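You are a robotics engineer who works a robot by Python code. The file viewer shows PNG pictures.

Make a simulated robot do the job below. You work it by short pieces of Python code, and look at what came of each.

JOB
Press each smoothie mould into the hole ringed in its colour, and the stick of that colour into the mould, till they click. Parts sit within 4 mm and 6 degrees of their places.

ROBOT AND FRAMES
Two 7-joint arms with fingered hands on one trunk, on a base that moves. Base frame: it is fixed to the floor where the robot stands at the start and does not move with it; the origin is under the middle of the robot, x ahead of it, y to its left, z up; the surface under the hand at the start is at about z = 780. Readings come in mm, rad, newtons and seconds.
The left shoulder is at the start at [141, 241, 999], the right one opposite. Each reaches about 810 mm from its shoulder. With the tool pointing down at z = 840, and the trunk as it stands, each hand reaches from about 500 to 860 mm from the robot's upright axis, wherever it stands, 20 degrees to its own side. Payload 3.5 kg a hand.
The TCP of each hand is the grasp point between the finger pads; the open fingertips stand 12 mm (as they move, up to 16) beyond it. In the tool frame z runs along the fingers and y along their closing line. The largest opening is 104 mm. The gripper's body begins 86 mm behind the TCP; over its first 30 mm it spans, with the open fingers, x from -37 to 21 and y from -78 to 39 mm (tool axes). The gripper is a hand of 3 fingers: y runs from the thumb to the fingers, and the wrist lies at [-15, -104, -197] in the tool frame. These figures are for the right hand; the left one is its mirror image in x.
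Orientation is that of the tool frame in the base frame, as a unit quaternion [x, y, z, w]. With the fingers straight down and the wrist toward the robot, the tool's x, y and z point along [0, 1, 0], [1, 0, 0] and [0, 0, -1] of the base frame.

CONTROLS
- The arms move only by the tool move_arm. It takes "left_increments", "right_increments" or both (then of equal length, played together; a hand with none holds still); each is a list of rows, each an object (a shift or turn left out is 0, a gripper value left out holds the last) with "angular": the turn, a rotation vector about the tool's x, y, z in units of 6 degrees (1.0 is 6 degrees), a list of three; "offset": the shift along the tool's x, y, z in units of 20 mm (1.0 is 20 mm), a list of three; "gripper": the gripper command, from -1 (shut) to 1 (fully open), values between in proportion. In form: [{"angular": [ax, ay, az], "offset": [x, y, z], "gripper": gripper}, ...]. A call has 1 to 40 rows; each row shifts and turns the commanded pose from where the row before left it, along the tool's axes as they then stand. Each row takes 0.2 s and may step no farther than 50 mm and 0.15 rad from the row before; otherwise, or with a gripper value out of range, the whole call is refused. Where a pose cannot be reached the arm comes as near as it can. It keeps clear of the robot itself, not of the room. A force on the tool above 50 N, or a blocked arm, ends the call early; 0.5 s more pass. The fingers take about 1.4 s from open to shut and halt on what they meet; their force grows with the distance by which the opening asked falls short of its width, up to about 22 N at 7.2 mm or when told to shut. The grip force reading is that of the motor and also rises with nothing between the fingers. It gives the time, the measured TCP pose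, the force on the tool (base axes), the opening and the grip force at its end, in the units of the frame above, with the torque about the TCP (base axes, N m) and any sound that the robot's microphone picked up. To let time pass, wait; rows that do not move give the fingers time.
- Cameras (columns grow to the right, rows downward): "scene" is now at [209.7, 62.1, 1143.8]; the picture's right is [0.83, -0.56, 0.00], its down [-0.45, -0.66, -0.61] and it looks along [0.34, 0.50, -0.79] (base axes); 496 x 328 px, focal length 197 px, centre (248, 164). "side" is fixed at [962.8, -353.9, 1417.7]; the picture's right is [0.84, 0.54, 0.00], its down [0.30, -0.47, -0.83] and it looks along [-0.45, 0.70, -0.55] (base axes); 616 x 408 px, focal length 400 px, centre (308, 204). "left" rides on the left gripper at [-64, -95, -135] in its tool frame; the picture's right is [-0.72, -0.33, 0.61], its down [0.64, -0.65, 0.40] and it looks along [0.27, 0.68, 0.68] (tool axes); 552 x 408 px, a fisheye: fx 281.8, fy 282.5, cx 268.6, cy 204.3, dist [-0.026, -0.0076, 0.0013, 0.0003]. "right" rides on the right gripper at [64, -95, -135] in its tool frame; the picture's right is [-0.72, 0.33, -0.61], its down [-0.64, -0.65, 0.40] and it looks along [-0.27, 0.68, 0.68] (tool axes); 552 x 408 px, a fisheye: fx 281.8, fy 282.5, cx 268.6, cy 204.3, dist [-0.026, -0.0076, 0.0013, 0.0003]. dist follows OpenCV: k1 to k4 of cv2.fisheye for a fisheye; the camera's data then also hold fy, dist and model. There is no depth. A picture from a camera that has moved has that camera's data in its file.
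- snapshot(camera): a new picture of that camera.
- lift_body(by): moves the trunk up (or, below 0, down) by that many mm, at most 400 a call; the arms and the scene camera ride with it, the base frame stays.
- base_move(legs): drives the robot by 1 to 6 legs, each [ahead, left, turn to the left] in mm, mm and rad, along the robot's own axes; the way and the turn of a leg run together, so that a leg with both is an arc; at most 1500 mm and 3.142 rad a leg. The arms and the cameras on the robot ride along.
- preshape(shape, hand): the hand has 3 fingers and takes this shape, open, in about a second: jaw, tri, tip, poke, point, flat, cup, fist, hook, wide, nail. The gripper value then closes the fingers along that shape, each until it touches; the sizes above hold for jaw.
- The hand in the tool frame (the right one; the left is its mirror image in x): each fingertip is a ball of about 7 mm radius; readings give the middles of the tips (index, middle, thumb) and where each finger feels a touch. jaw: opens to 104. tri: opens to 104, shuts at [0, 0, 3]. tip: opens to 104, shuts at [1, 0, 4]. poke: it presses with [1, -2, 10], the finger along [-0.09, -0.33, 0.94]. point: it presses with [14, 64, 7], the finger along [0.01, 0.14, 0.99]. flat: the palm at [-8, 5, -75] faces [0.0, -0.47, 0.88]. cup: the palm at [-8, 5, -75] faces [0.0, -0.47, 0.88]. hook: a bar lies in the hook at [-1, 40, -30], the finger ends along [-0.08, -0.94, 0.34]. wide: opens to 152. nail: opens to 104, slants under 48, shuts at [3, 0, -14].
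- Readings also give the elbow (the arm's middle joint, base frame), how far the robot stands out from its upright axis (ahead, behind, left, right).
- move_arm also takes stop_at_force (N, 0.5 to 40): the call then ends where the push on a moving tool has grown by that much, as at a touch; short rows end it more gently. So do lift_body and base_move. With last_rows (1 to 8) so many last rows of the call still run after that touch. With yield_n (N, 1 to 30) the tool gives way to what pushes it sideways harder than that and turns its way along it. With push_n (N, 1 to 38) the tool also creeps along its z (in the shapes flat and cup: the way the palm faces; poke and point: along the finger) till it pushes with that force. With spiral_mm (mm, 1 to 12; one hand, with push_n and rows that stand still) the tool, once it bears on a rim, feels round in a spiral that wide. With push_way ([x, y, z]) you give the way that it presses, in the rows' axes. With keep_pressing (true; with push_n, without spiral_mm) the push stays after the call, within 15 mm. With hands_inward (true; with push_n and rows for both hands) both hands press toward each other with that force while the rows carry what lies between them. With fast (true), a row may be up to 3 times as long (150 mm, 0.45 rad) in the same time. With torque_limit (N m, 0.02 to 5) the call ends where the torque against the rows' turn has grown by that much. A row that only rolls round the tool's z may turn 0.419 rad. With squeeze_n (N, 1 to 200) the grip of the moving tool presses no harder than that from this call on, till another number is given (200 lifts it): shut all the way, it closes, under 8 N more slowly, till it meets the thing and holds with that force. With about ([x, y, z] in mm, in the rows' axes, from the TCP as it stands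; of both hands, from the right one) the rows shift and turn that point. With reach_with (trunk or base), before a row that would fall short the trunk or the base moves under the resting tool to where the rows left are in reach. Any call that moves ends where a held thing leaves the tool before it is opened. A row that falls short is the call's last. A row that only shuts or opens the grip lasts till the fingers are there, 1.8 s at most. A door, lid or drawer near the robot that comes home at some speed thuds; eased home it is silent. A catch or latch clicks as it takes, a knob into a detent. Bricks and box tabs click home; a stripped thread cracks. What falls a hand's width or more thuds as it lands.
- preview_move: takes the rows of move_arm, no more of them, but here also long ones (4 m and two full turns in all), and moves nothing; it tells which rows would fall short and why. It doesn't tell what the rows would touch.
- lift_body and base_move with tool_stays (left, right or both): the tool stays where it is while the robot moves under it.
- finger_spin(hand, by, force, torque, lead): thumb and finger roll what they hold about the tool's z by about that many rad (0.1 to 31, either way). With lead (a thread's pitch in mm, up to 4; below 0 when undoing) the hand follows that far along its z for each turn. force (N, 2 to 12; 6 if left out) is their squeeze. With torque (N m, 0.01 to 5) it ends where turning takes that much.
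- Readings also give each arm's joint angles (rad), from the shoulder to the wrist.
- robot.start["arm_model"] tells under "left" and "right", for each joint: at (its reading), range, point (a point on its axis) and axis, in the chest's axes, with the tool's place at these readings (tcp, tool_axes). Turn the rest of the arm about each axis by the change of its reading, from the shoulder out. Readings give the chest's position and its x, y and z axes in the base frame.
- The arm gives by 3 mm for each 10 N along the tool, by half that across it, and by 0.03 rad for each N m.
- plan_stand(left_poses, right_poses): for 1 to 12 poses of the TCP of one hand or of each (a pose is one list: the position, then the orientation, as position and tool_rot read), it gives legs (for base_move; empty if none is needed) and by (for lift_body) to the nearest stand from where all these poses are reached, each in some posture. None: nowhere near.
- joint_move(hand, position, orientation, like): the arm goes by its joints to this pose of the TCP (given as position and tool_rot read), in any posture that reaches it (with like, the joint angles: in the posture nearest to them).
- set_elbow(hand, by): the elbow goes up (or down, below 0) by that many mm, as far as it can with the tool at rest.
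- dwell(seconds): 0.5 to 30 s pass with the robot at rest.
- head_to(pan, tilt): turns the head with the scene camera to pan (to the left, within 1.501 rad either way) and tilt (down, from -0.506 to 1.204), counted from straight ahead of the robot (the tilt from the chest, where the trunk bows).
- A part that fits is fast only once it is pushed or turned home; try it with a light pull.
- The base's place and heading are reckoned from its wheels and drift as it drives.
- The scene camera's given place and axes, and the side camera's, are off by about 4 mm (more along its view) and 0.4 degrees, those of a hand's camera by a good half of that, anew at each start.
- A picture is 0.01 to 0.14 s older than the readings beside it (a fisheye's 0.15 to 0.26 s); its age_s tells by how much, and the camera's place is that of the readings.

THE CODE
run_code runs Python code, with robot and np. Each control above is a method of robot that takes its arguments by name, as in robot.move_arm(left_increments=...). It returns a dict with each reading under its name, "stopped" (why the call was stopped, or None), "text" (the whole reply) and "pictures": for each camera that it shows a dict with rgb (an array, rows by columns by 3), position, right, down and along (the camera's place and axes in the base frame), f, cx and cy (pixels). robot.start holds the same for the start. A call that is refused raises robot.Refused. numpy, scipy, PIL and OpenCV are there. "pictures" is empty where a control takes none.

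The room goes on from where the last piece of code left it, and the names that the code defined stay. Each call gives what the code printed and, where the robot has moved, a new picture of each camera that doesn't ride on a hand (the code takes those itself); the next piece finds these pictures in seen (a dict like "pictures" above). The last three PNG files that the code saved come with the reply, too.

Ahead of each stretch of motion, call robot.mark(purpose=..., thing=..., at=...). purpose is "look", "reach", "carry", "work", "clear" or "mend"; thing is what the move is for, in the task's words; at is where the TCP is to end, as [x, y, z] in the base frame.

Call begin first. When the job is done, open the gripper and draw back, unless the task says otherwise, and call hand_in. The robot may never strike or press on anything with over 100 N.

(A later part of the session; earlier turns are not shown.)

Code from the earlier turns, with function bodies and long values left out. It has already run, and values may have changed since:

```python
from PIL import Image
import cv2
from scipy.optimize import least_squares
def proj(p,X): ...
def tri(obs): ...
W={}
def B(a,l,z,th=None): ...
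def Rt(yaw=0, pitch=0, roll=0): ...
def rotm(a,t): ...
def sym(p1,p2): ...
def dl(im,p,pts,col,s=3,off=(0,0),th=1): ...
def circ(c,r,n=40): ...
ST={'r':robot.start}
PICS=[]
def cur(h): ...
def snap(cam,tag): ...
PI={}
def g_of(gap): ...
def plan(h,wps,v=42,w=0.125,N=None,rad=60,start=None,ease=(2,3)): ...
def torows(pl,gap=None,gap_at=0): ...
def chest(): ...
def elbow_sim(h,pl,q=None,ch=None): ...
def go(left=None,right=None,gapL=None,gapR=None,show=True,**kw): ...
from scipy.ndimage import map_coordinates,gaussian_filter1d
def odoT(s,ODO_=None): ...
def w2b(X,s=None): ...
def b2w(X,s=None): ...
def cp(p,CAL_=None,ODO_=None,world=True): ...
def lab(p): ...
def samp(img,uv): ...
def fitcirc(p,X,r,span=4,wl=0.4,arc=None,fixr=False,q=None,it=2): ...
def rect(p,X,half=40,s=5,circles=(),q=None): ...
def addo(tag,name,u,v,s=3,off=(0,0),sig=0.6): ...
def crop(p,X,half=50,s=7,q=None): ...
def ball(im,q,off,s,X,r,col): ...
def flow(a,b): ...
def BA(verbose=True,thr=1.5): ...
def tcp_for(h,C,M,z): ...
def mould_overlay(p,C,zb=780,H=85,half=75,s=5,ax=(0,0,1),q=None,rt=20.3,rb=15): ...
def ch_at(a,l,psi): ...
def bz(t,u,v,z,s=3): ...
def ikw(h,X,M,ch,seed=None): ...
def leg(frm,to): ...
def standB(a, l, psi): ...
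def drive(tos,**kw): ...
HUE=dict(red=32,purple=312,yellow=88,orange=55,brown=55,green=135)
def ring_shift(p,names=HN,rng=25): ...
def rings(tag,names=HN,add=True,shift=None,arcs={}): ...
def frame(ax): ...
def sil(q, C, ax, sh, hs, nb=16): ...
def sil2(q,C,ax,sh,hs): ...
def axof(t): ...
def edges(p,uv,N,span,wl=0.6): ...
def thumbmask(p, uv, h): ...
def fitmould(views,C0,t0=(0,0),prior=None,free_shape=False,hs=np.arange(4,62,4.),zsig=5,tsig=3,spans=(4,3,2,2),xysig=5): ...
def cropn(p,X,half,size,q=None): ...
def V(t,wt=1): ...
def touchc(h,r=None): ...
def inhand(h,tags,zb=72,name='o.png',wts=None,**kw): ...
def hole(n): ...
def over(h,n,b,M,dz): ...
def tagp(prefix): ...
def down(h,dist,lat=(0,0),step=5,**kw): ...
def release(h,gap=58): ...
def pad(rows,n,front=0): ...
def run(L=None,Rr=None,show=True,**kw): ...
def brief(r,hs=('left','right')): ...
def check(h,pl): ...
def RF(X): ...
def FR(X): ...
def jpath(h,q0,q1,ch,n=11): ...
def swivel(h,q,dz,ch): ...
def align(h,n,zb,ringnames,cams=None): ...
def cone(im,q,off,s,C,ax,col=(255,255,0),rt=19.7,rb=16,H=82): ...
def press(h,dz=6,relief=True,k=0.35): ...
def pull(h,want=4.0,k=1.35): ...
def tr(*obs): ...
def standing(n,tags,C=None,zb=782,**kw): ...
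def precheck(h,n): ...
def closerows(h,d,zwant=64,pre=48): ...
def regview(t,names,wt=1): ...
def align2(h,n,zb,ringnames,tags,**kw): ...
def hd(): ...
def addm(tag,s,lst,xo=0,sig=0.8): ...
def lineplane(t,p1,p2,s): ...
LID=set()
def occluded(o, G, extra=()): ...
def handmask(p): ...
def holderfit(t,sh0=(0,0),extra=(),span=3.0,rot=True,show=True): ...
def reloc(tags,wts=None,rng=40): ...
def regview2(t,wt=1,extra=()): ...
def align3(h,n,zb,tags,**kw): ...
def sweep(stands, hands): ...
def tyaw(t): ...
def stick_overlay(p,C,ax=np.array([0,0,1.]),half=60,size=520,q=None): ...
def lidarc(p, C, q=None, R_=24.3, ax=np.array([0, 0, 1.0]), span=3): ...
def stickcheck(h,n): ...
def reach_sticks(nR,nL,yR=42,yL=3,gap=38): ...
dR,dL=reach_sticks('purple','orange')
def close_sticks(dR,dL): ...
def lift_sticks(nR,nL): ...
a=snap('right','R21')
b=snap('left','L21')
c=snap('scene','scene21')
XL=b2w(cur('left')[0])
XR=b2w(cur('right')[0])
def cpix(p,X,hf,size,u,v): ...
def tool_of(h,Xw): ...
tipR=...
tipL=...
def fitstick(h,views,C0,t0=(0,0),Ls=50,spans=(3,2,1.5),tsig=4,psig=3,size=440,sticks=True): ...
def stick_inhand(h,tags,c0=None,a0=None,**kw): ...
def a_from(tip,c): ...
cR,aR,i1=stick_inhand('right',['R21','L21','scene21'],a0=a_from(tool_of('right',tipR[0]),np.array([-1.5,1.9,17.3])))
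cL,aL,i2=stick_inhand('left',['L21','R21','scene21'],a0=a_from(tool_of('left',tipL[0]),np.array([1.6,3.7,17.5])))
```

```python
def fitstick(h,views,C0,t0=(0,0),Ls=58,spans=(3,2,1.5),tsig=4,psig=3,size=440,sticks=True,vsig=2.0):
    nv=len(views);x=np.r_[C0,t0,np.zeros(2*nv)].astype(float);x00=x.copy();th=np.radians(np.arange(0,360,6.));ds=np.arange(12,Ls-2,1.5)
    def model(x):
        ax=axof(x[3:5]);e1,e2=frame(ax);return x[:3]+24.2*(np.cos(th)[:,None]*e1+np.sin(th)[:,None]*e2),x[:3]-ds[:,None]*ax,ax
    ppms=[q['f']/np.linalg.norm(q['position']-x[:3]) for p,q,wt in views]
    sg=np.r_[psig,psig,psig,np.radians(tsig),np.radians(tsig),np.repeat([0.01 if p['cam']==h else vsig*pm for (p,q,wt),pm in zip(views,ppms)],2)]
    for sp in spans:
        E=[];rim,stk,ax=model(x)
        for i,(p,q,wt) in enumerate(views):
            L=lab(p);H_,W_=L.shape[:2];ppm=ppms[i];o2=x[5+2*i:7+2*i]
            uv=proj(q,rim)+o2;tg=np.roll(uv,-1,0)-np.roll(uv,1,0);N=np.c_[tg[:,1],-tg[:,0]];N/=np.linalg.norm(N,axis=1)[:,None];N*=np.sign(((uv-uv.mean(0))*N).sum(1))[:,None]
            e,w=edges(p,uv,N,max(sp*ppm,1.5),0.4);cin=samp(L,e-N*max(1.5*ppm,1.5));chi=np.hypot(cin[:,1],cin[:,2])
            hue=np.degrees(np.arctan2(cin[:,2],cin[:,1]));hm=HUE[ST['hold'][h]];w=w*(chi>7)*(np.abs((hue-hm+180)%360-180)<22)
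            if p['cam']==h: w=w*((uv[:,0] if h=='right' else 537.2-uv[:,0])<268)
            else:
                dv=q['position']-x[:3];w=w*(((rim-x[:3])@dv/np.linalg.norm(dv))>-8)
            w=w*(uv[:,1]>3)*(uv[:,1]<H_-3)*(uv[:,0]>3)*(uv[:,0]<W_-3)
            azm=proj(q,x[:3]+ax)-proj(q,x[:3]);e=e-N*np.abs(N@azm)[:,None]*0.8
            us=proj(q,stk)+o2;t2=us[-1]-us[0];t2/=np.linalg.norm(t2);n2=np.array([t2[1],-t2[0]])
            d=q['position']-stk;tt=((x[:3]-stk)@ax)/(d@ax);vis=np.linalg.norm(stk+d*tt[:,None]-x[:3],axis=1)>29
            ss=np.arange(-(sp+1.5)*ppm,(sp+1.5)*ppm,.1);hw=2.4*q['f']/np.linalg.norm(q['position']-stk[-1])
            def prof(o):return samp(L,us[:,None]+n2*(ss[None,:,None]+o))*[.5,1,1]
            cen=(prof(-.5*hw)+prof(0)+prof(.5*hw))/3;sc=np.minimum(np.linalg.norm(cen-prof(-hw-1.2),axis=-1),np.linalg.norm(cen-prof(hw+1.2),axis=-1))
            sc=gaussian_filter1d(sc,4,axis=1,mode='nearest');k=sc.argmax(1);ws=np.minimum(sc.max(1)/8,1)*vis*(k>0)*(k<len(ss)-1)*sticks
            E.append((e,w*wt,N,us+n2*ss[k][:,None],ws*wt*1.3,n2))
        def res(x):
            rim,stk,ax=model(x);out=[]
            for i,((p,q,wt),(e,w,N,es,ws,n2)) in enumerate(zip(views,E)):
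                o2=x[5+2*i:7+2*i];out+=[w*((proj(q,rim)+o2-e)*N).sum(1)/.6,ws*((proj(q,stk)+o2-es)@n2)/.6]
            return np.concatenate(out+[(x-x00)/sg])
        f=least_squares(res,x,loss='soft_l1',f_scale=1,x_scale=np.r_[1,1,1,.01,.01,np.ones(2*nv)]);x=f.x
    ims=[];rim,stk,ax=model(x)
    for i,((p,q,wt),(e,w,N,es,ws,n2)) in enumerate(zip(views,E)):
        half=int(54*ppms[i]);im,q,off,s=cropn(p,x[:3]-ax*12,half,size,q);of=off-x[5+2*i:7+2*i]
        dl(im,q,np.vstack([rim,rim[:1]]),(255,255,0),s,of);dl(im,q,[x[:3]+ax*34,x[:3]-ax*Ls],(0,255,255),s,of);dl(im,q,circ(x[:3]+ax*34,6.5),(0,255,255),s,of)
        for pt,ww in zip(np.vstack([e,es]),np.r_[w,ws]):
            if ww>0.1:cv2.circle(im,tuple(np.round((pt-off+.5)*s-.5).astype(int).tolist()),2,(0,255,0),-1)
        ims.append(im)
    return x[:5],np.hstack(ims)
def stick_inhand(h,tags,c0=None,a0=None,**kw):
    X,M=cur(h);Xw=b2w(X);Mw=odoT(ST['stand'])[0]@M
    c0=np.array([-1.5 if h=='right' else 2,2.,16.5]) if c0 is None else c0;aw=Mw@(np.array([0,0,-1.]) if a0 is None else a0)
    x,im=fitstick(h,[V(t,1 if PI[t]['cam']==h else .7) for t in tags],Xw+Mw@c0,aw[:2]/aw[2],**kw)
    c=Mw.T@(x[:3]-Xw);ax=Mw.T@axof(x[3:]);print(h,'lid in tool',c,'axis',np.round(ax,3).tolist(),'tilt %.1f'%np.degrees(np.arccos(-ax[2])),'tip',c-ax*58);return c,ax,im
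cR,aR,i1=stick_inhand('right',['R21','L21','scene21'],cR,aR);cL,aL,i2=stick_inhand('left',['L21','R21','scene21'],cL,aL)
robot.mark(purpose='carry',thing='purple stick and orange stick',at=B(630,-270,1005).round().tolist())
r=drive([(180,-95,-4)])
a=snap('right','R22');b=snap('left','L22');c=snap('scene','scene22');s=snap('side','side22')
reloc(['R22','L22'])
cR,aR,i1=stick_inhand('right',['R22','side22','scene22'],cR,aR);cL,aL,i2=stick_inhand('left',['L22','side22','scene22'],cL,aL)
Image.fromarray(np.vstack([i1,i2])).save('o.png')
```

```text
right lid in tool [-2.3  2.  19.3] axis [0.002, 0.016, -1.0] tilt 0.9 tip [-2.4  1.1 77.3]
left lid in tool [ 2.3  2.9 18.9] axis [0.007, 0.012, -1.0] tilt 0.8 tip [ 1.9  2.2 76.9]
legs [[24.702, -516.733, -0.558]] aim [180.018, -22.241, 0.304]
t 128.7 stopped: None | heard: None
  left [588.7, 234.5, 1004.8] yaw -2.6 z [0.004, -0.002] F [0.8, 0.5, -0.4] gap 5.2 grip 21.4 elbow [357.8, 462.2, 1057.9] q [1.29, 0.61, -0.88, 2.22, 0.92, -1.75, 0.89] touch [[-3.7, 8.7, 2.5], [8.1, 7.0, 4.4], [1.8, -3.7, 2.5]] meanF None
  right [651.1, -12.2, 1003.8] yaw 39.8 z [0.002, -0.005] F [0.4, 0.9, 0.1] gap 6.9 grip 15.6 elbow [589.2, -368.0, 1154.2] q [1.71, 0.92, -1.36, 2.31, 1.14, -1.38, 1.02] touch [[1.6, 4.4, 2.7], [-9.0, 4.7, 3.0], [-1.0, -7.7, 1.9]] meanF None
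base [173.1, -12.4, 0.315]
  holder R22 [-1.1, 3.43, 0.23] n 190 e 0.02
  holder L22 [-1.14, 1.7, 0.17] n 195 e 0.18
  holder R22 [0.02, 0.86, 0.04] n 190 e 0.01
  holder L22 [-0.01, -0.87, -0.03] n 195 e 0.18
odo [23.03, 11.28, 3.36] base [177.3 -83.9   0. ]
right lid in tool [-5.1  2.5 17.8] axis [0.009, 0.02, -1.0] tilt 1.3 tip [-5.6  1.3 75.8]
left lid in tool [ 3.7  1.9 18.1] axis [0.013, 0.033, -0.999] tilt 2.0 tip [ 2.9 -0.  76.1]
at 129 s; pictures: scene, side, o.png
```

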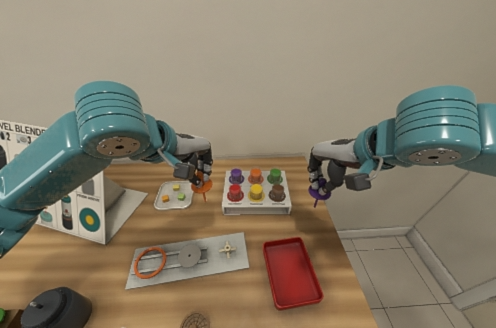

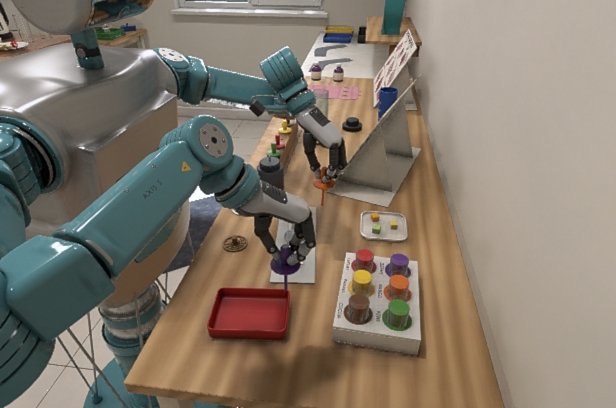

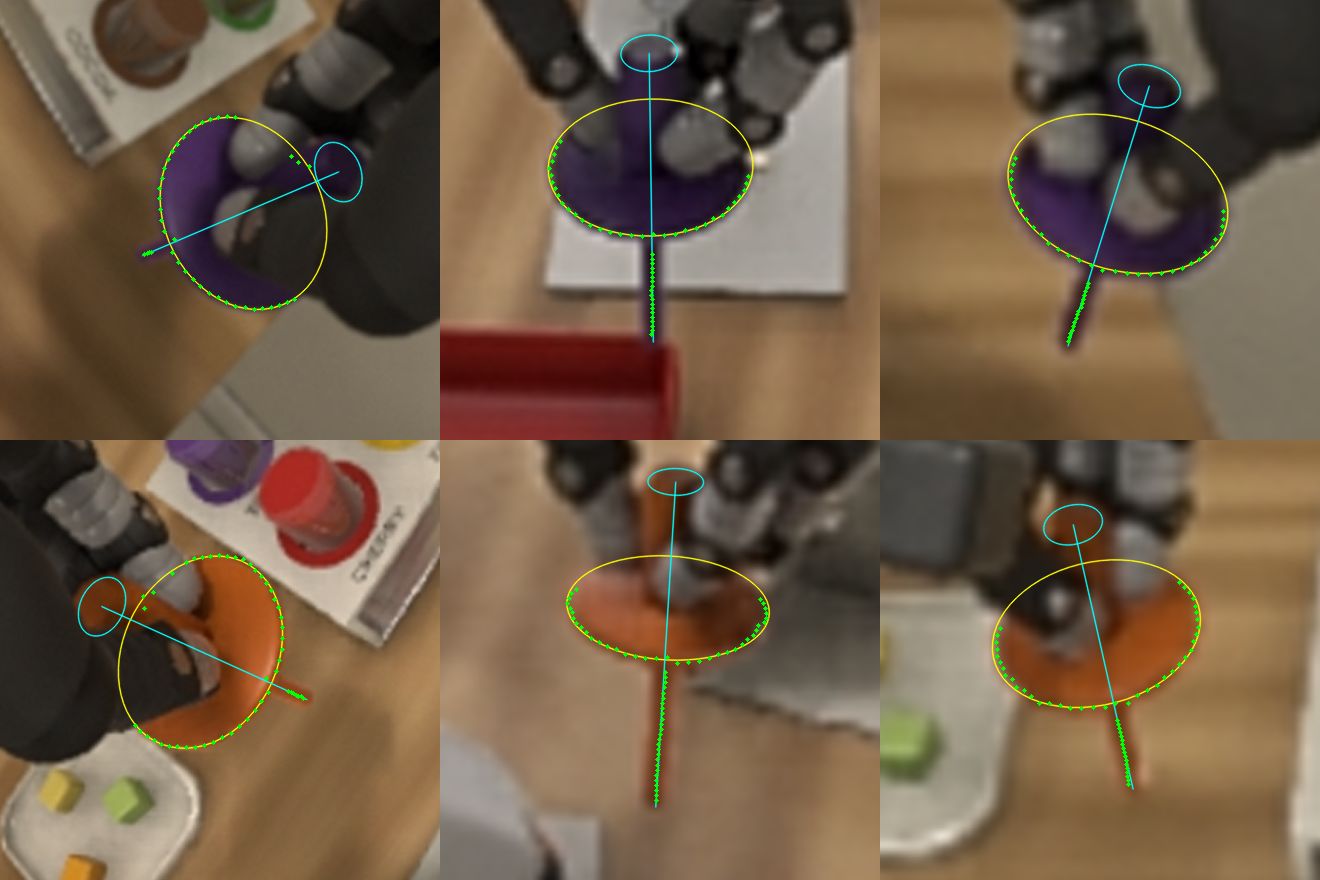

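```python
def stick_goal(n,c,M,z): return np.r_[hole(n)[:2],z]-M@c
def upright(M,ax,maxdeg=6):
    # turn the hand so that the held axis is vertical
    v=M@ax;k=np.cross(v,[0,0,1.]);s=np.linalg.norm(k)
    return M if s<1e-6 else rotm(k/s,min(np.arcsin(s),np.radians(maxdeg)))@M
def stick_align(h,n,c0,a0,cams=None):
    k=tagp('');o='left' if h=='right' else 'right'
    tags=[snap(cm,cm+k+'a')['tag'] for cm in (cams or [h,o,'side'])]
    X,M=cur(h);Xw=b2w(X);ex=[(Xw,29,Xw[2]-22,Xw[2]-10)]
    x=holderfit(tags[0],extra=ex,rot=False);d=np.r_[x[:2],0]
    c,ax,im=stick_inhand(h,tags,c0,a0);Mw=odoT(ST['stand'])[0]@M
    e=Xw+Mw@c-d-W['h_'+n];aw=Mw@ax;print('lid - hole',e[:2],'lid z %.1f'%(Xw+Mw@c)[2],'world axis',np.round(aw,3).tolist(),'tip - hole',(e-aw*58)[:2])
    Image.fromarray(im).save('o.png');return c,ax,odoT(ST['stand'])[0].T@e
MR=upright(tyaw(25),aR);G=stick_goal('purple',cR,MR,926)
plR=plan('right',[([G[0],G[1],985],MR,35),(G,MR)],v=38)
if check('right',plR):
    robot.mark(purpose='carry',thing='purple stick',at=G.round().tolist())
    r=go(right=plR);print(r['right_fingertips'])
    cR,aR,e=stick_align('right','purple',cR,aR)
```

```text
sim right 11 err 0.1 elbow end [ 503.2 -364.8 1128.7] min z 1129 q [1.64, 0.08, -1.45, 1.09, 1.08, -1.04, 0.6]
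t 131.5 stopped: None | heard: None
  right [771.2, 235.2, 945.1] yaw 46.8 z [0.01, 0.02] F [0.1, 0.1, -0.3] gap 5.0 grip 15.8 elbow [612.9, -116.9, 1129.7] q [1.64, 0.07, -1.46, 1.08, 1.09, -1.04, 0.58] touch [[1.3, 2.5, 2.5], [-10.1, 5.5, 3.6], [-1.7, -7.4, 1.1]] meanF None
[[5.7, 5.0, 2.7], [-12.1, 7.3, 4.6], [1.5, -10.8, 1.4]]
  holder right17a [0.77, -2.72, -0.01] n 147 e 0.13
right lid in tool [-5.1  1.6 19.1] axis [0.018, -0.023, -1.0] tilt 1.7 tip [-6.2  2.9 77.1]
lid - hole [1.4 2.5] lid z 926.0 world axis [-0.037, -0.026, 0.999] tip - hole [3.6 4. ]
at 132 s; pictures: scene, side, o.png
```

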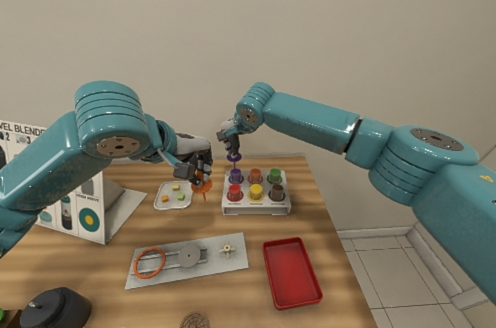

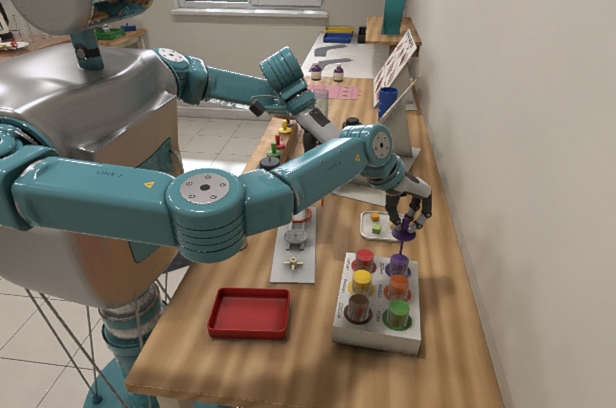

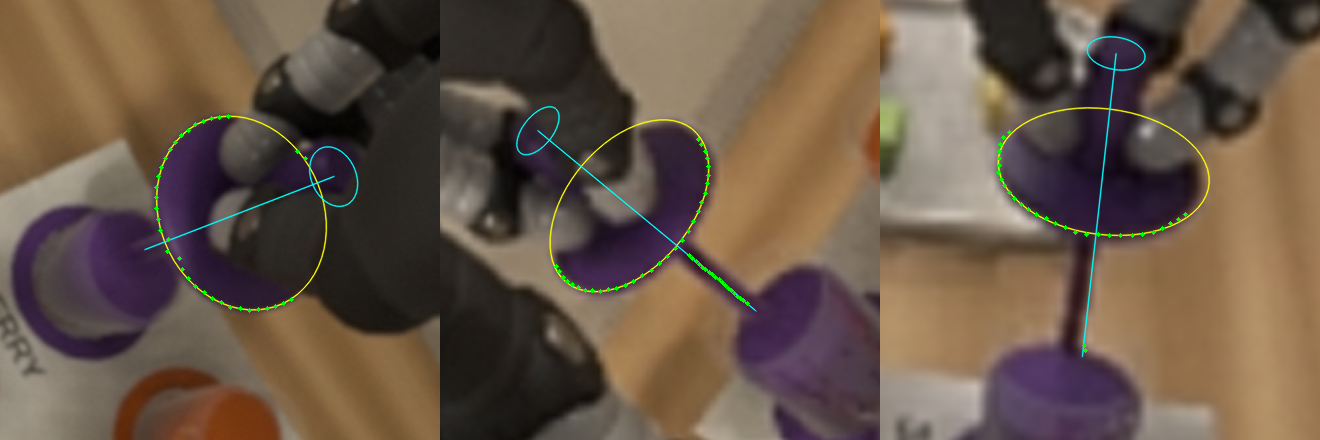

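```python
def down(h,dist,lat=(0,0),step=5,**kw):
    X,M=cur(h);n=int(np.ceil(abs(dist)/step))
    rows=[dict(offset=(M.T@[lat[0]*(i==0),lat[1]*(i==0),-dist/n]/20).tolist()) for i in range(n)]
    r=robot.move_arm(**{h+'_increments':rows},**kw);ST['r']=r;brief(r,[h]);return r
def look_at(n,z=875,cams=('right','left','side'),size=500,mm=60):
    k=tagp('');ims=[]
    for cm in cams:
        p=snap(cm,cm+k+'v');q=cp(p);X=np.r_[W['h_'+n][:2],z];ims.append(cropn(p,X,int(mm*q['f']/np.linalg.norm(q['position']-X)),size)[0])
    Image.fromarray(np.hstack(ims)).save('o.png')
robot.mark(purpose='work',thing='purple stick',at=[770,233,891])
r=down('right',62,(-1.0,-2.3),stop_at_force=6)
look_at('purple')
```

```text
t 134.6 stopped: stopped in row 13 (right hand): the force on the tool changed by as much as was asked; the commanded pose now lies on the row's line, as far along as the tool got | heard: None
  right [768.3, 233.1, 895.4] yaw 46.8 z [0.01, 0.024] F [-0.1, -0.1, -0.1] gap 4.5 grip 20.5 elbow [606.8, -121.2, 1098.8] q [1.55, 0.07, -1.48, 1.08, 1.01, -0.97, 0.61] touch [None, [-12.1, 6.1, 2.9], [-0.8, -4.2, 2.0]] meanF None
at 135 s; pictures: scene, side, o.png
```

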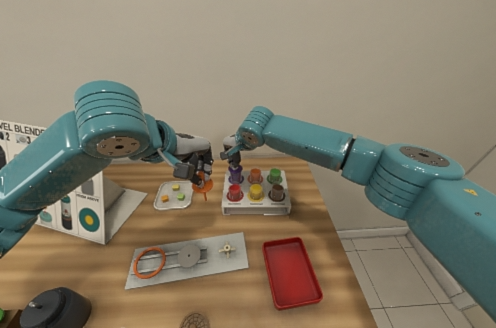

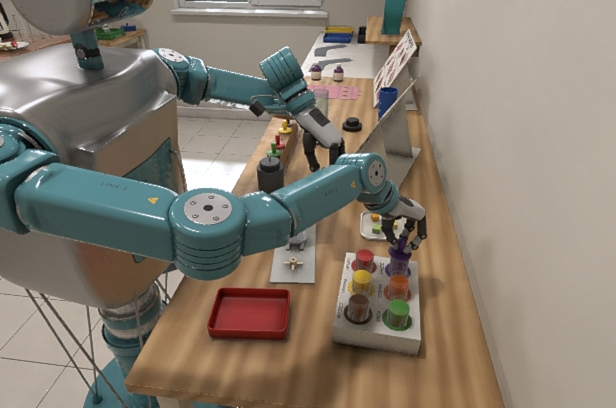

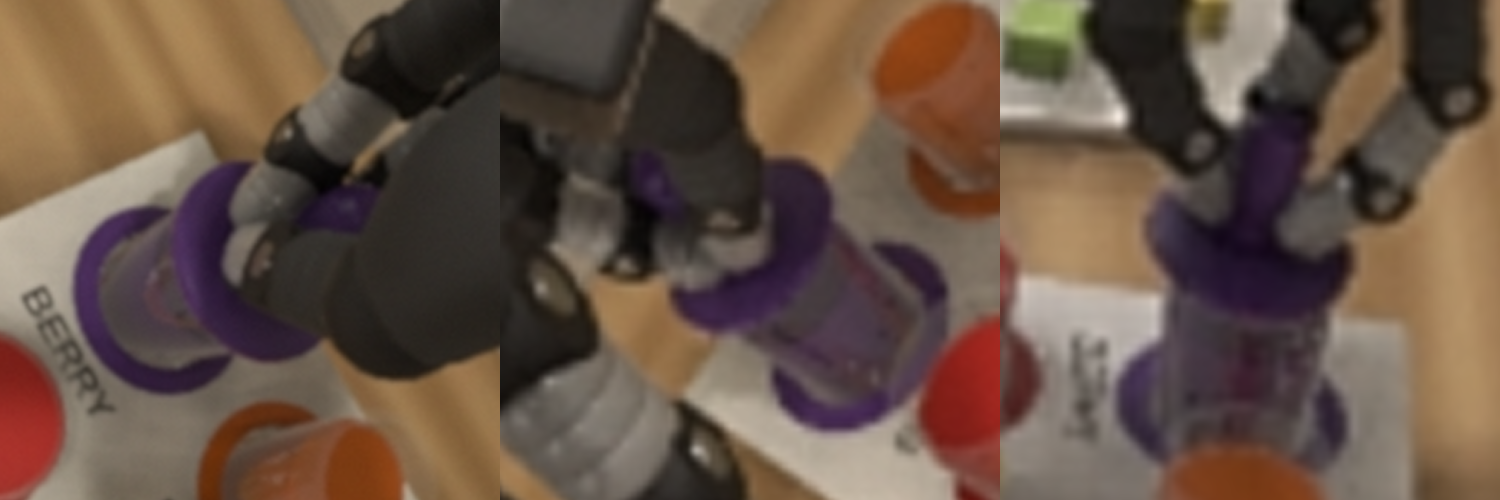

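```python
print(r['right_fingertips'],r['right_moment'])
tags=[p['tag'] for p in PICS[-3:]];tags.append(snap('scene',tags[0].replace('right','scene'))['tag'])
X,M=cur('right');Xw=b2w(X);ex=[(Xw,29,Xw[2]-26,Xw[2]-10)]
vs=[regview2(t,1,ex+([] if t.startswith('right') else [(Xw,45,Xw[2]-12,Xw[2]+100)]))[0] for t in tags[:3]]
x,im=fitstick('right',vs,np.r_[W['h_purple'][:2],877],(0.05,0.03),sticks=False,tsig=8,psig=4,vsig=0.5,size=580,spans=(4,3,2,1.5))
print('lid-hole',x[:2]-W['h_purple'][:2],'z',x[2],'axis',axof(x[3:]).round(3).tolist())
Image.fromarray(im).save('o.png')
```

```text
[[6.0, 2.3, 2.4], [-14.5, 9.6, 4.0], [0.4, -8.7, 0.6]] [-0.02, 0.04, -0.01]
  holder right18v [-0.0, -2.24, -0.0] n 119 e 0.21
  holder left18v [0.06, -1.25, -0.0] n 188 e 0.18
  holder side18v [-0.72, -0.76, -0.07] n 156 e 0.19
lid-hole [ 0.5 -0.5] z 879.3764216893052 axis [-0.002, -0.002, 1.0]
at 135 s; pictures: o.png
```

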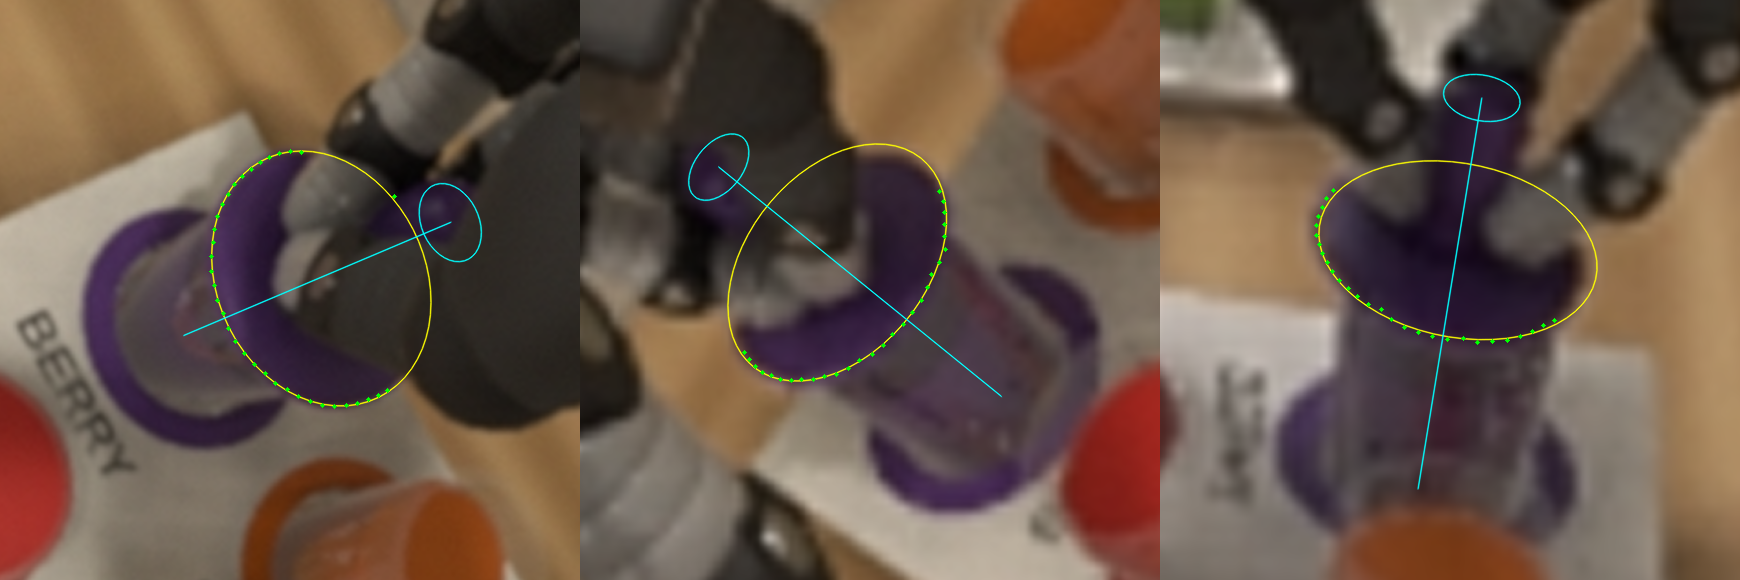

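```python
r=down('right',16,step=2,stop_at_force=14)
print(r['right_fingertips'],r['right_moment'])
look_at('purple')
```

```text
t 136.9 stopped: stopped in row 8 (right hand): the force on the tool changed by as much as was asked; the commanded pose now lies on the row's line, as far along as the tool got | heard: pop, snap
  right [768.9, 232.1, 889.5] yaw 47.0 z [0.024, 0.029] F [1.2, -0.3, 1.3] gap 2.5 grip 21.9 elbow [607.2, -121.6, 1094.5] q [1.54, 0.08, -1.48, 1.08, 0.98, -0.95, 0.62] touch [[-0.6, 4.6, -13.3], [-7.7, 10.8, 6.0], [-2.5, -5.4, 1.4]] meanF None
[[4.3, -5.9, -1.2], [-7.9, 13.5, 6.5], [-3.8, -9.3, 2.0]] [-0.03, -0.14, 0.0]
at 137 s; pictures: scene, side, o.png
```

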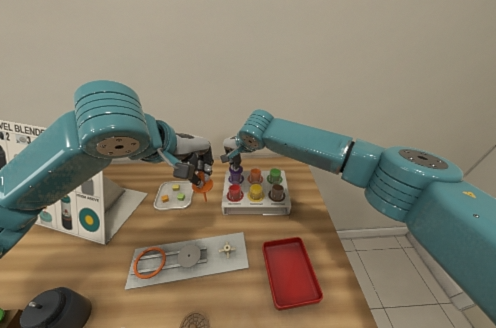

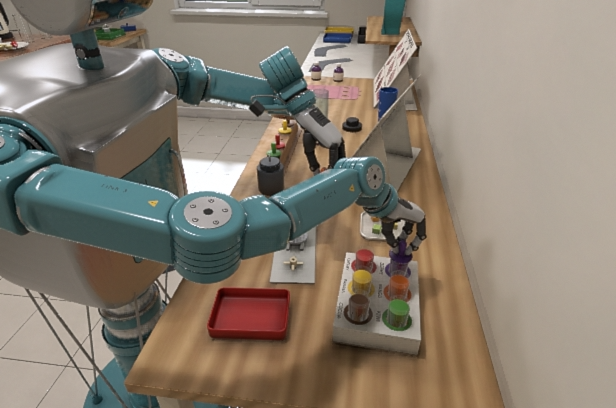

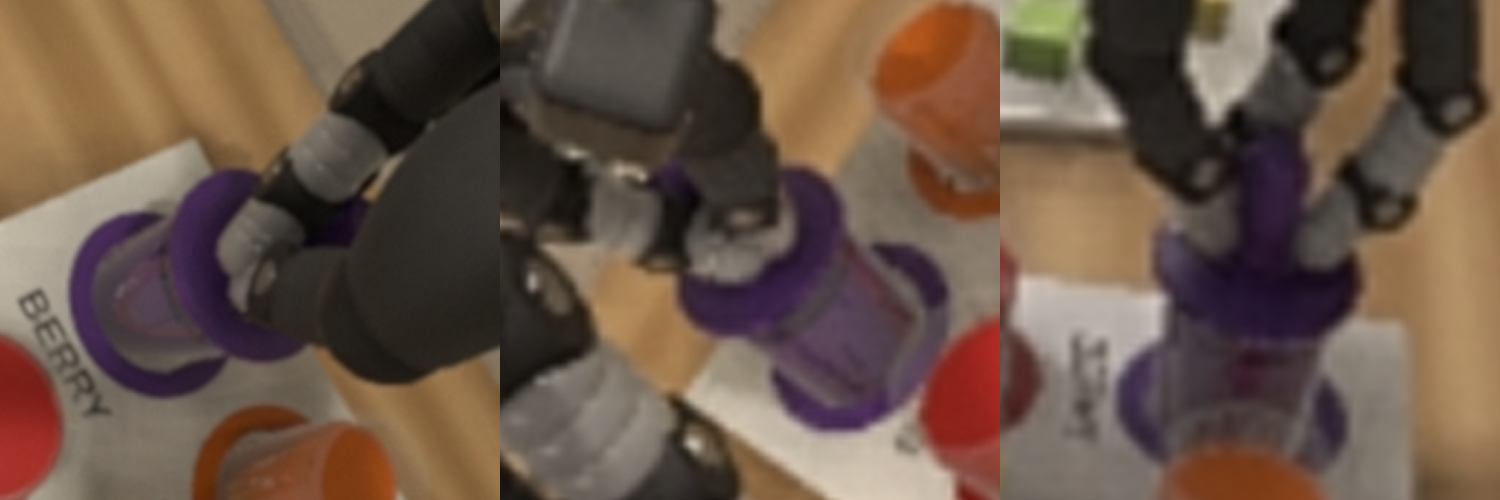

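```python
def lidpose(h,n,z0=874,cams=None,tags=None,size=500):
    k=tagp('');o='left' if h=='right' else 'right'
    tags=tags or [snap(cm,cm+k+'p')['tag'] for cm in (cams or [h,o,'side'])]
    X,M=cur(h);Xw=b2w(X);ex=[(Xw,29,Xw[2]-26,Xw[2]-10)]
    vs=[regview2(t,1,ex+([] if t.startswith(h) else [(Xw,45,Xw[2]-12,Xw[2]+100)]))[0] for t in tags]
    x,im=fitstick(h,vs,np.r_[W['h_'+n][:2],z0],(0,0),sticks=False,tsig=8,psig=4,vsig=0.5,size=size,spans=(4,3,2,1.5))
    print('lid-hole',x[:2]-W['h_'+n][:2],'z %.1f'%x[2],'axis',axof(x[3:]).round(3).tolist())
    Image.fromarray(im).save('o.png');return x
x=lidpose('right','purple')
r=pull('right',want=4.5,k=1.3)
x=lidpose('right','purple')
```

```text
holder right20p [-1.09, -2.75, -0.01] n 115 e 0.13
  holder left20p [0.08, -1.13, -0.0] n 180 e 0.18
  holder side20p [-0.73, -0.82, -0.07] n 156 e 0.19
lid-hole [ 3.7 -0.1] z 873.1 axis [0.003, -0.004, 1.0]
t 138.2 stopped: None | heard: None
  right [767.9, 232.4, 892.7] yaw 46.6 z [0.006, 0.026] F [1.5, 0.9, -1.5] gap 1.1 grip 21.8 elbow [607.2, -122.3, 1099.4] q [1.54, 0.08, -1.47, 1.08, 1.0, -0.97, 0.62] touch [[-0.8, 2.4, -12.9], [-10.6, 8.8, 5.4], [-1.9, -5.3, 1.8]] meanF None
  holder right21p [1.09, -3.32, -0.01] n 117 e 0.20
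  holder left21p [-0.19, -1.2, -0.0] n 182 e 0.19
  holder side21p [-0.74, -0.79, -0.04] n 156 e 0.17
lid-hole [ 1.3 -2.3] z 876.1 axis [-0.083, -0.021, 0.996]
at 139 s; pictures: scene, side, o.png
```

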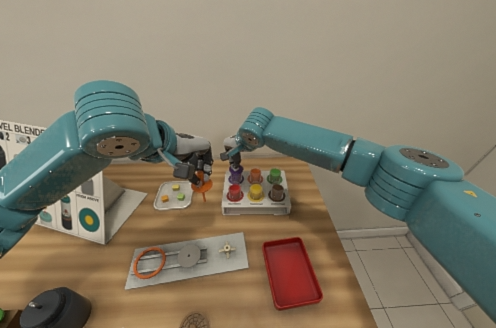

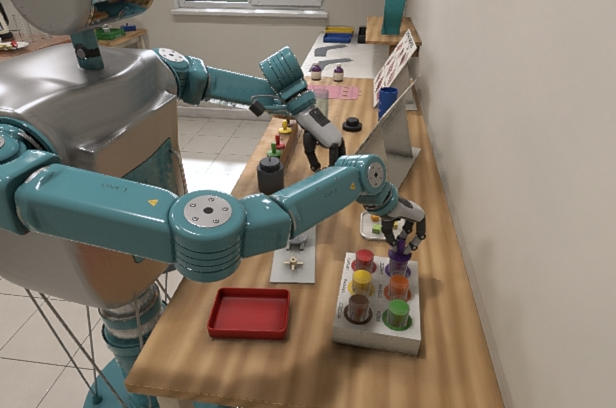

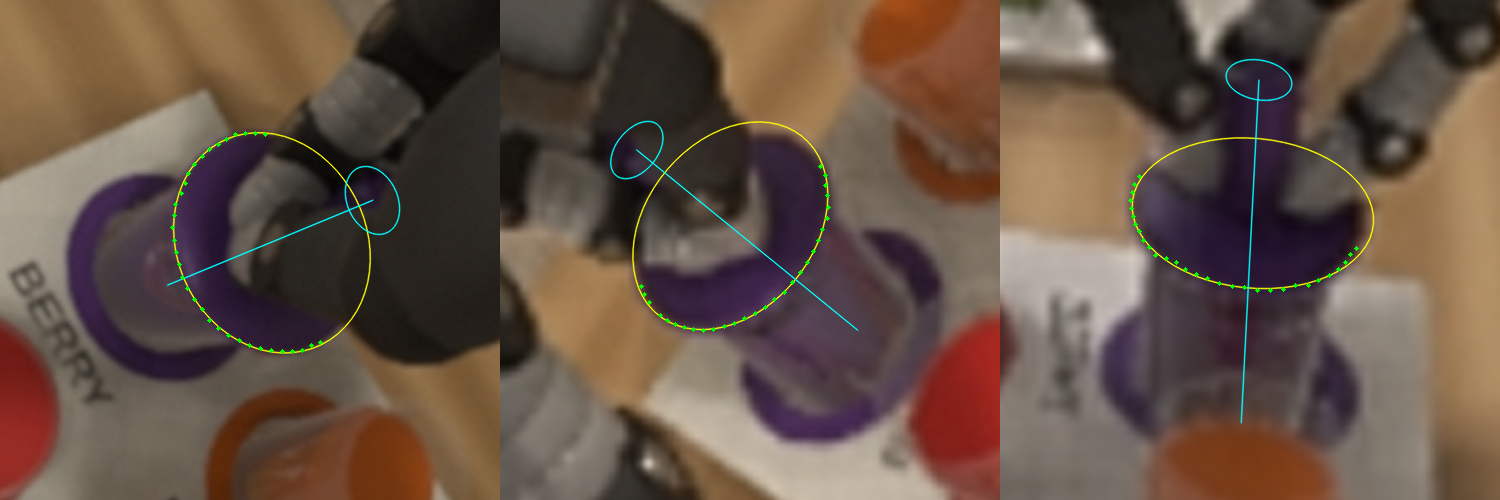

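```python
X=np.r_[W['h_purple'][:2],845];rows_=[]
for cm,mm in(('left',62),('side',62)):
    row=[]
    for t in (cm+'17a',cm+'18v',cm+'20p',cm+'21p'):
        p=PI[t];q=cp(p);row.append(cropn(p,X,int(mm*q['f']/np.linalg.norm(q['position']-X)),440)[0])
    rows_.append(np.hstack(row))
Image.fromarray(np.vstack(rows_)).save('o.png')
```

```text
at 139 s; pictures: o.png
```

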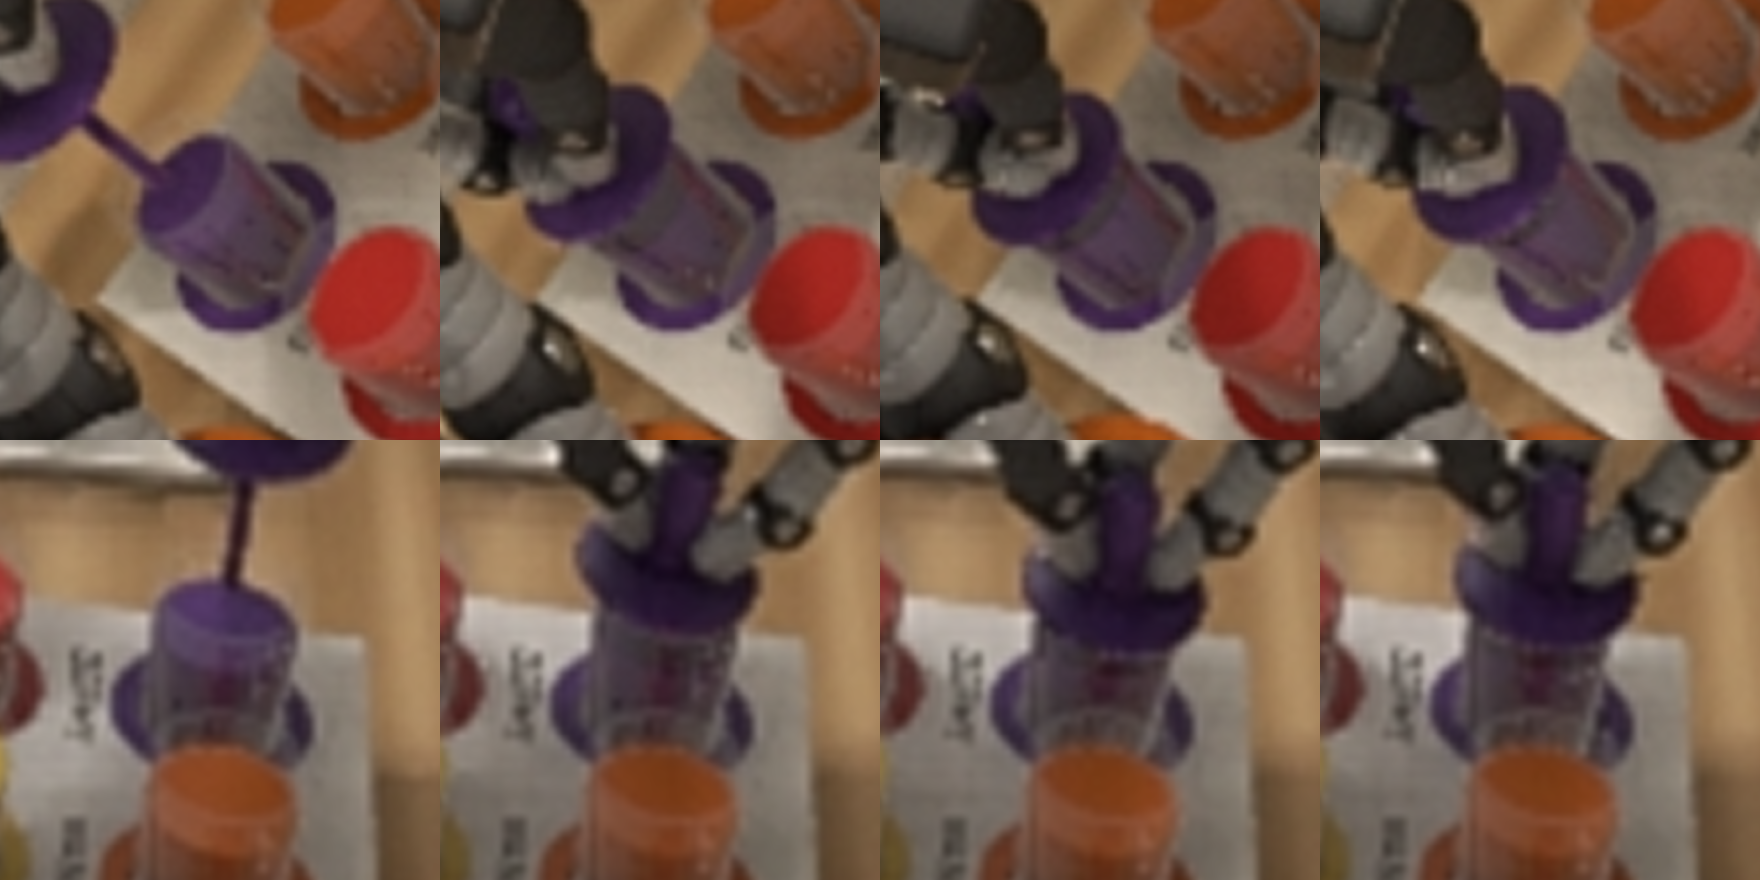

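```python
print(ST['r']['left_touch'],ST['r']['left_fingertips'])
robot.mark(purpose='mend',thing='purple mould',at=[768,232,892])
r=run([dict(),dict()],[dict(offset=[0,0,0.12]),dict(gripper=g_of(36))],squeeze_n=11)
r=robot.preshape(shape='tri',hand='right');ST['r']=r;brief(r);print(r['right_fingertips'])
LID.add('purple')
x=lidpose('right','purple');X,M=cur('right');print(M.T@(w2b(x[:3])-X))
```

```text
[[-3.6, 9.2, 3.8], [9.1, 6.6, 3.1], [1.8, -3.1, 1.3]] [[-6.2, 11.0, 4.2], [11.3, 8.6, 4.1], [0.9, -8.3, 2.4]]
t 140.1 stopped: None | heard: None
  left [589.6, 234.5, 1006.0] yaw -2.6 z [0.004, -0.002] F [0.2, 0.7, -0.6] gap 7.0 grip 7.7 elbow [363.8, 459.9, 1060.3] q [1.29, 0.61, -0.88, 2.22, 0.92, -1.75, 0.89] touch [[-3.1, 9.3, 5.2], [7.6, 8.2, 3.0], [1.9, -4.3, 3.0]] meanF None
  right [766.9, 232.3, 890.4] yaw 46.6 z [0.006, 0.026] F [0.0, 0.0, 0.4] gap 35.7 grip 0.0 elbow [602.6, -121.2, 1097.9] q [1.54, 0.08, -1.47, 1.08, 1.0, -0.97, 0.61] touch None meanF None
t 141.0 stopped: None | heard: None
  left [589.6, 234.5, 1006.0] yaw -2.6 z [0.004, -0.002] F [-1.1, 0.1, -0.2] gap 7.0 grip 7.6 elbow [363.8, 459.9, 1060.3] q [1.29, 0.61, -0.88, 2.22, 0.92, -1.75, 0.89] touch [[-3.2, 8.4, 3.8], [7.9, 7.9, 2.9], [1.7, -4.1, 3.0]] meanF None
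  right [767.0, 232.2, 890.4] yaw 46.6 z [0.006, 0.026] F [-0.5, -0.1, 0.0] gap 100.3 grip 0.1 elbow [602.6, -121.2, 1097.9] q [1.54, 0.08, -1.47, 1.08, 1.0, -0.97, 0.61] touch None meanF None
[[8.1, 55.5, 4.6], [-9.0, 58.1, 3.7], [-0.1, -58.0, 1.9]]
  holder right22p [0.22, -2.25, -0.01] n 111 e 0.20
  holder left22p [-0.03, -1.24, -0.0] n 175 e 0.19
  holder side22p [-0.72, -0.81, -0.05] n 156 e 0.18
lid-hole [1.  0.3] z 874.0 axis [-0.023, 0.043, 0.999]
[-5.   6.4 16.5]
at 141 s; pictures: scene, side, o.png
```

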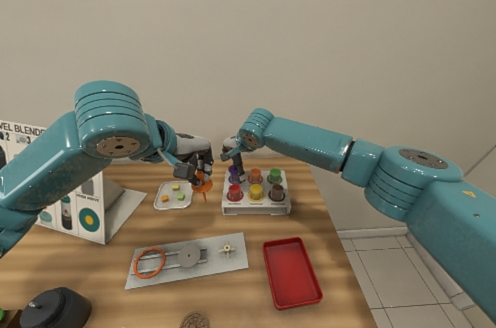

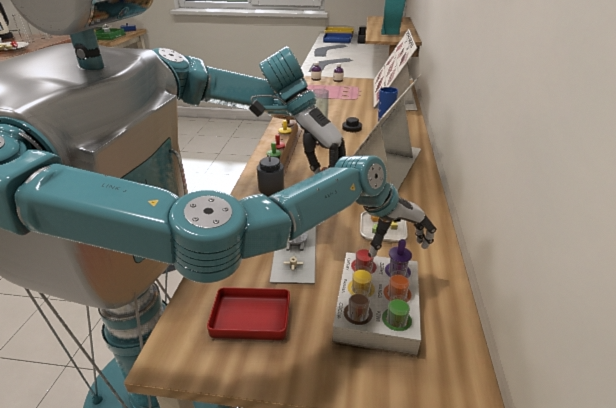

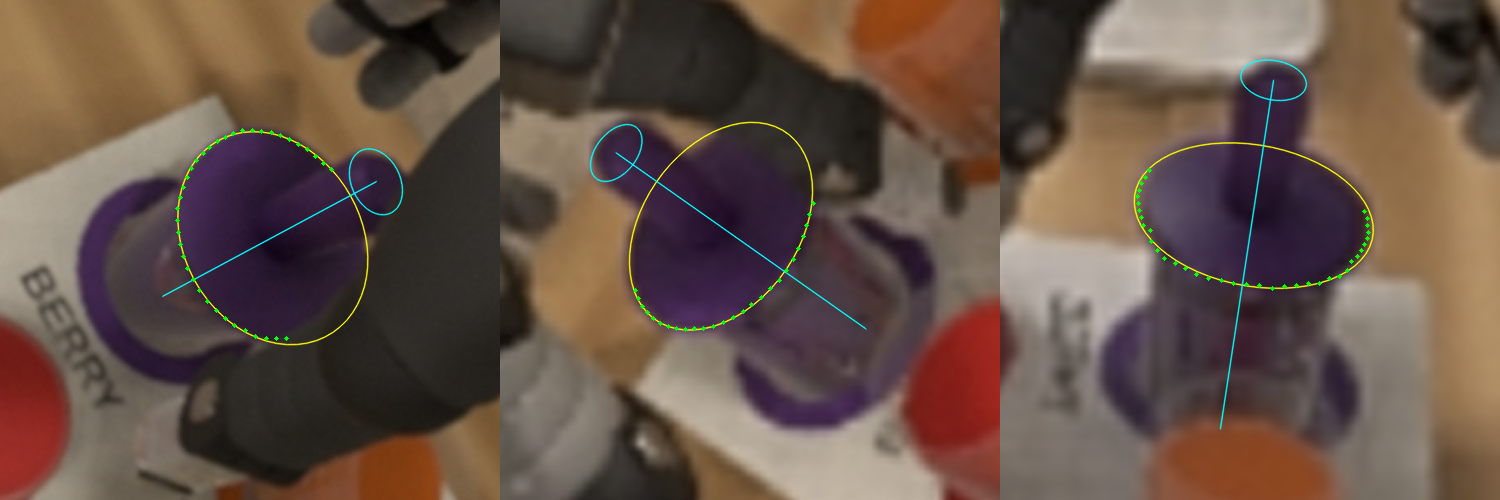

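```python
X,M=cur('right');Mn=Rt(46.6);C=w2b(x[:3]+[0.2,-2.25,0]);G=np.r_[C[:2],890.5]-Mn@[-0.3,1.5,0]
pl=plan('right',[(G,Mn)],N=3)
r=run(None,torows(pl,30)+[dict(gripper=g_of(28))])
p=snap('right','R30');C=np.r_[W['h_purple'][:2],873.5]
for sp in(4,2.5,1.5):
    E,uv=lidarc(p,C,span=sp);m=uv[:,0]<262
    f=least_squares(lambda v:np.hypot(*(E[m,:2]-v).T)-24.3,C[:2],loss='soft_l1',f_scale=.2);C[:2]=f.x
X,M=cur('right');d=M.T@(w2b(C)-X);print(d,r['right_fingertips'])
r=run(None,[dict(offset=[np.clip(d[0]+0.3,-2,2)/20,np.clip(d[1]-1.5,-2,2)/20,0]),dict(gripper=-1),dict()],squeeze_n=12);print(r['right_fingertips'])
look_at('purple')
```

```text
t 143.1 stopped: None | heard: None
  right [774.9, 230.3, 890.1] yaw 46.5 z [0.004, -0.001] F [0.2, 0.2, 0.3] gap 28.1 grip 0.0 elbow [604.0, -110.8, 1100.1] q [1.55, 0.05, -1.47, 1.01, 1.03, -0.98, 0.56] touch None meanF None
[ 1.4 -0.2 16.6] [[8.1, 20.4, 2.8], [-9.0, 20.8, 3.8], [0.8, -22.2, 3.1]]
t 144.8 stopped: None | heard: None
  right [772.9, 229.8, 890.7] yaw 46.5 z [0.004, -0.001] F [-0.3, -1.0, -0.1] gap 6.7 grip 8.3 elbow [604.5, -113.7, 1101.8] q [1.55, 0.05, -1.47, 1.03, 1.02, -0.98, 0.58] touch [[3.4, 4.1, 4.3], [-6.4, 4.8, 3.7], [0.0, -7.1, 2.4]] meanF [0.36, -0.17, 0.38]
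[[10.0, 7.0, 3.7], [-8.9, 8.6, 4.5], [0.4, -13.4, 2.6]]
at 145 s; pictures: scene, side, o.png
```

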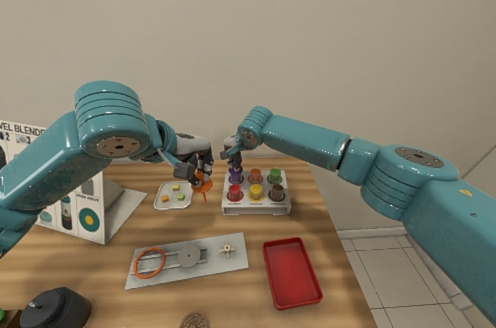

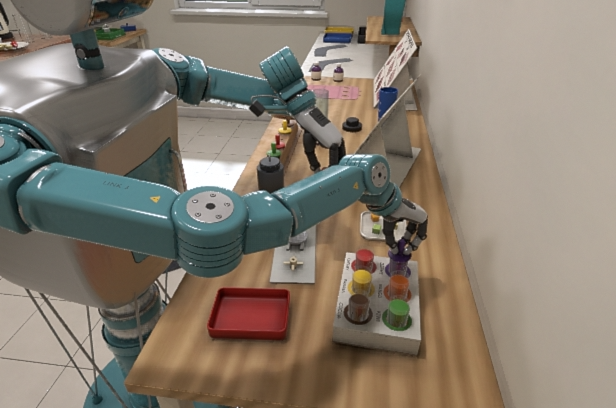

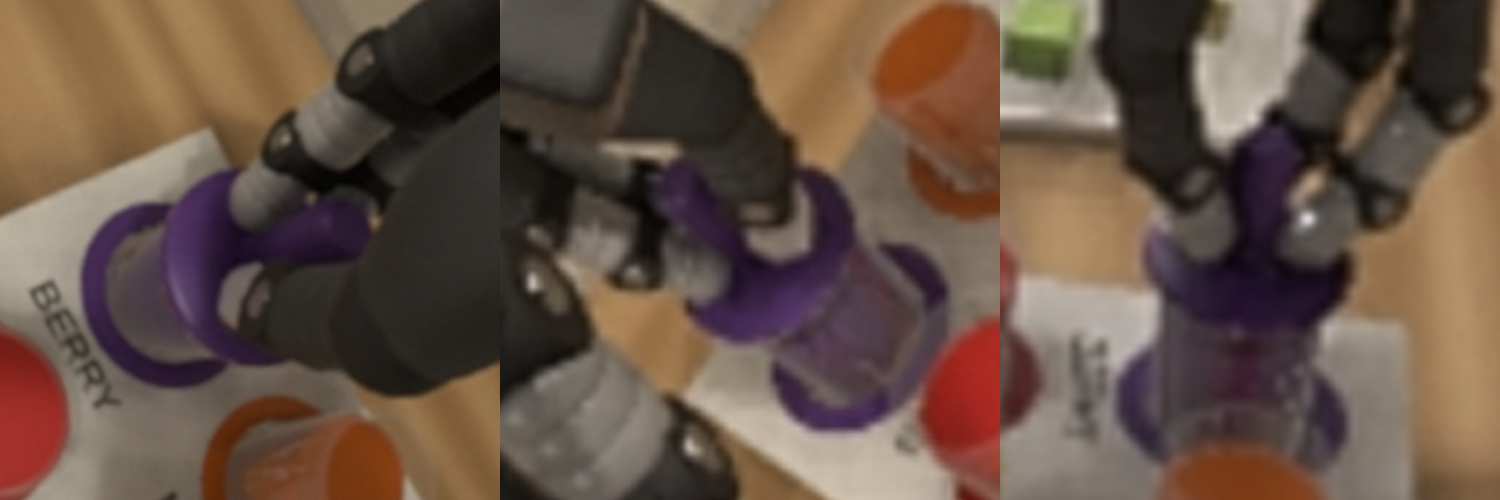

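```python
x=lidpose('right','purple')
lat=np.clip(-(x[:2]-W['h_purple'][:2]),-4,4)
robot.mark(purpose='mend',thing='purple mould',at=[773+lat[0],230+lat[1],890])
r=down('right',-24,lat,step=8)
x=lidpose('right','purple',z0=897)
```

```text
holder right24p [1.71, -2.27, -0.0] n 120 e 0.20
  holder left24p [-0.08, -1.11, -0.0] n 185 e 0.19
  holder side24p [-0.71, -0.8, -0.06] n 156 e 0.18
lid-hole [-0.4 -1.6] z 874.1 axis [-0.065, 0.011, 0.998]
t 145.9 stopped: None | heard: None
  right [772.4, 232.2, 913.1] yaw 46.5 z [0.004, -0.001] F [0.4, -0.4, -1.2] gap 5.5 grip 12.4 elbow [603.0, -112.9, 1111.1] q [1.58, 0.05, -1.44, 1.04, 1.04, -1.03, 0.57] touch [[4.6, 4.7, 2.9], [-6.1, 5.9, 4.7], [0.3, -7.0, 2.5]] meanF None
  holder right25p [0.23, -2.01, -0.01] n 132 e 0.21
  holder left25p [-0.17, -1.12, -0.0] n 195 e 0.19
  holder side25p [-0.74, -0.8, -0.07] n 156 e 0.18
lid-hole [0.4 1. ] z 898.1 axis [-0.021, 0.003, 1.0]
at 146 s; pictures: scene, side, o.png
```

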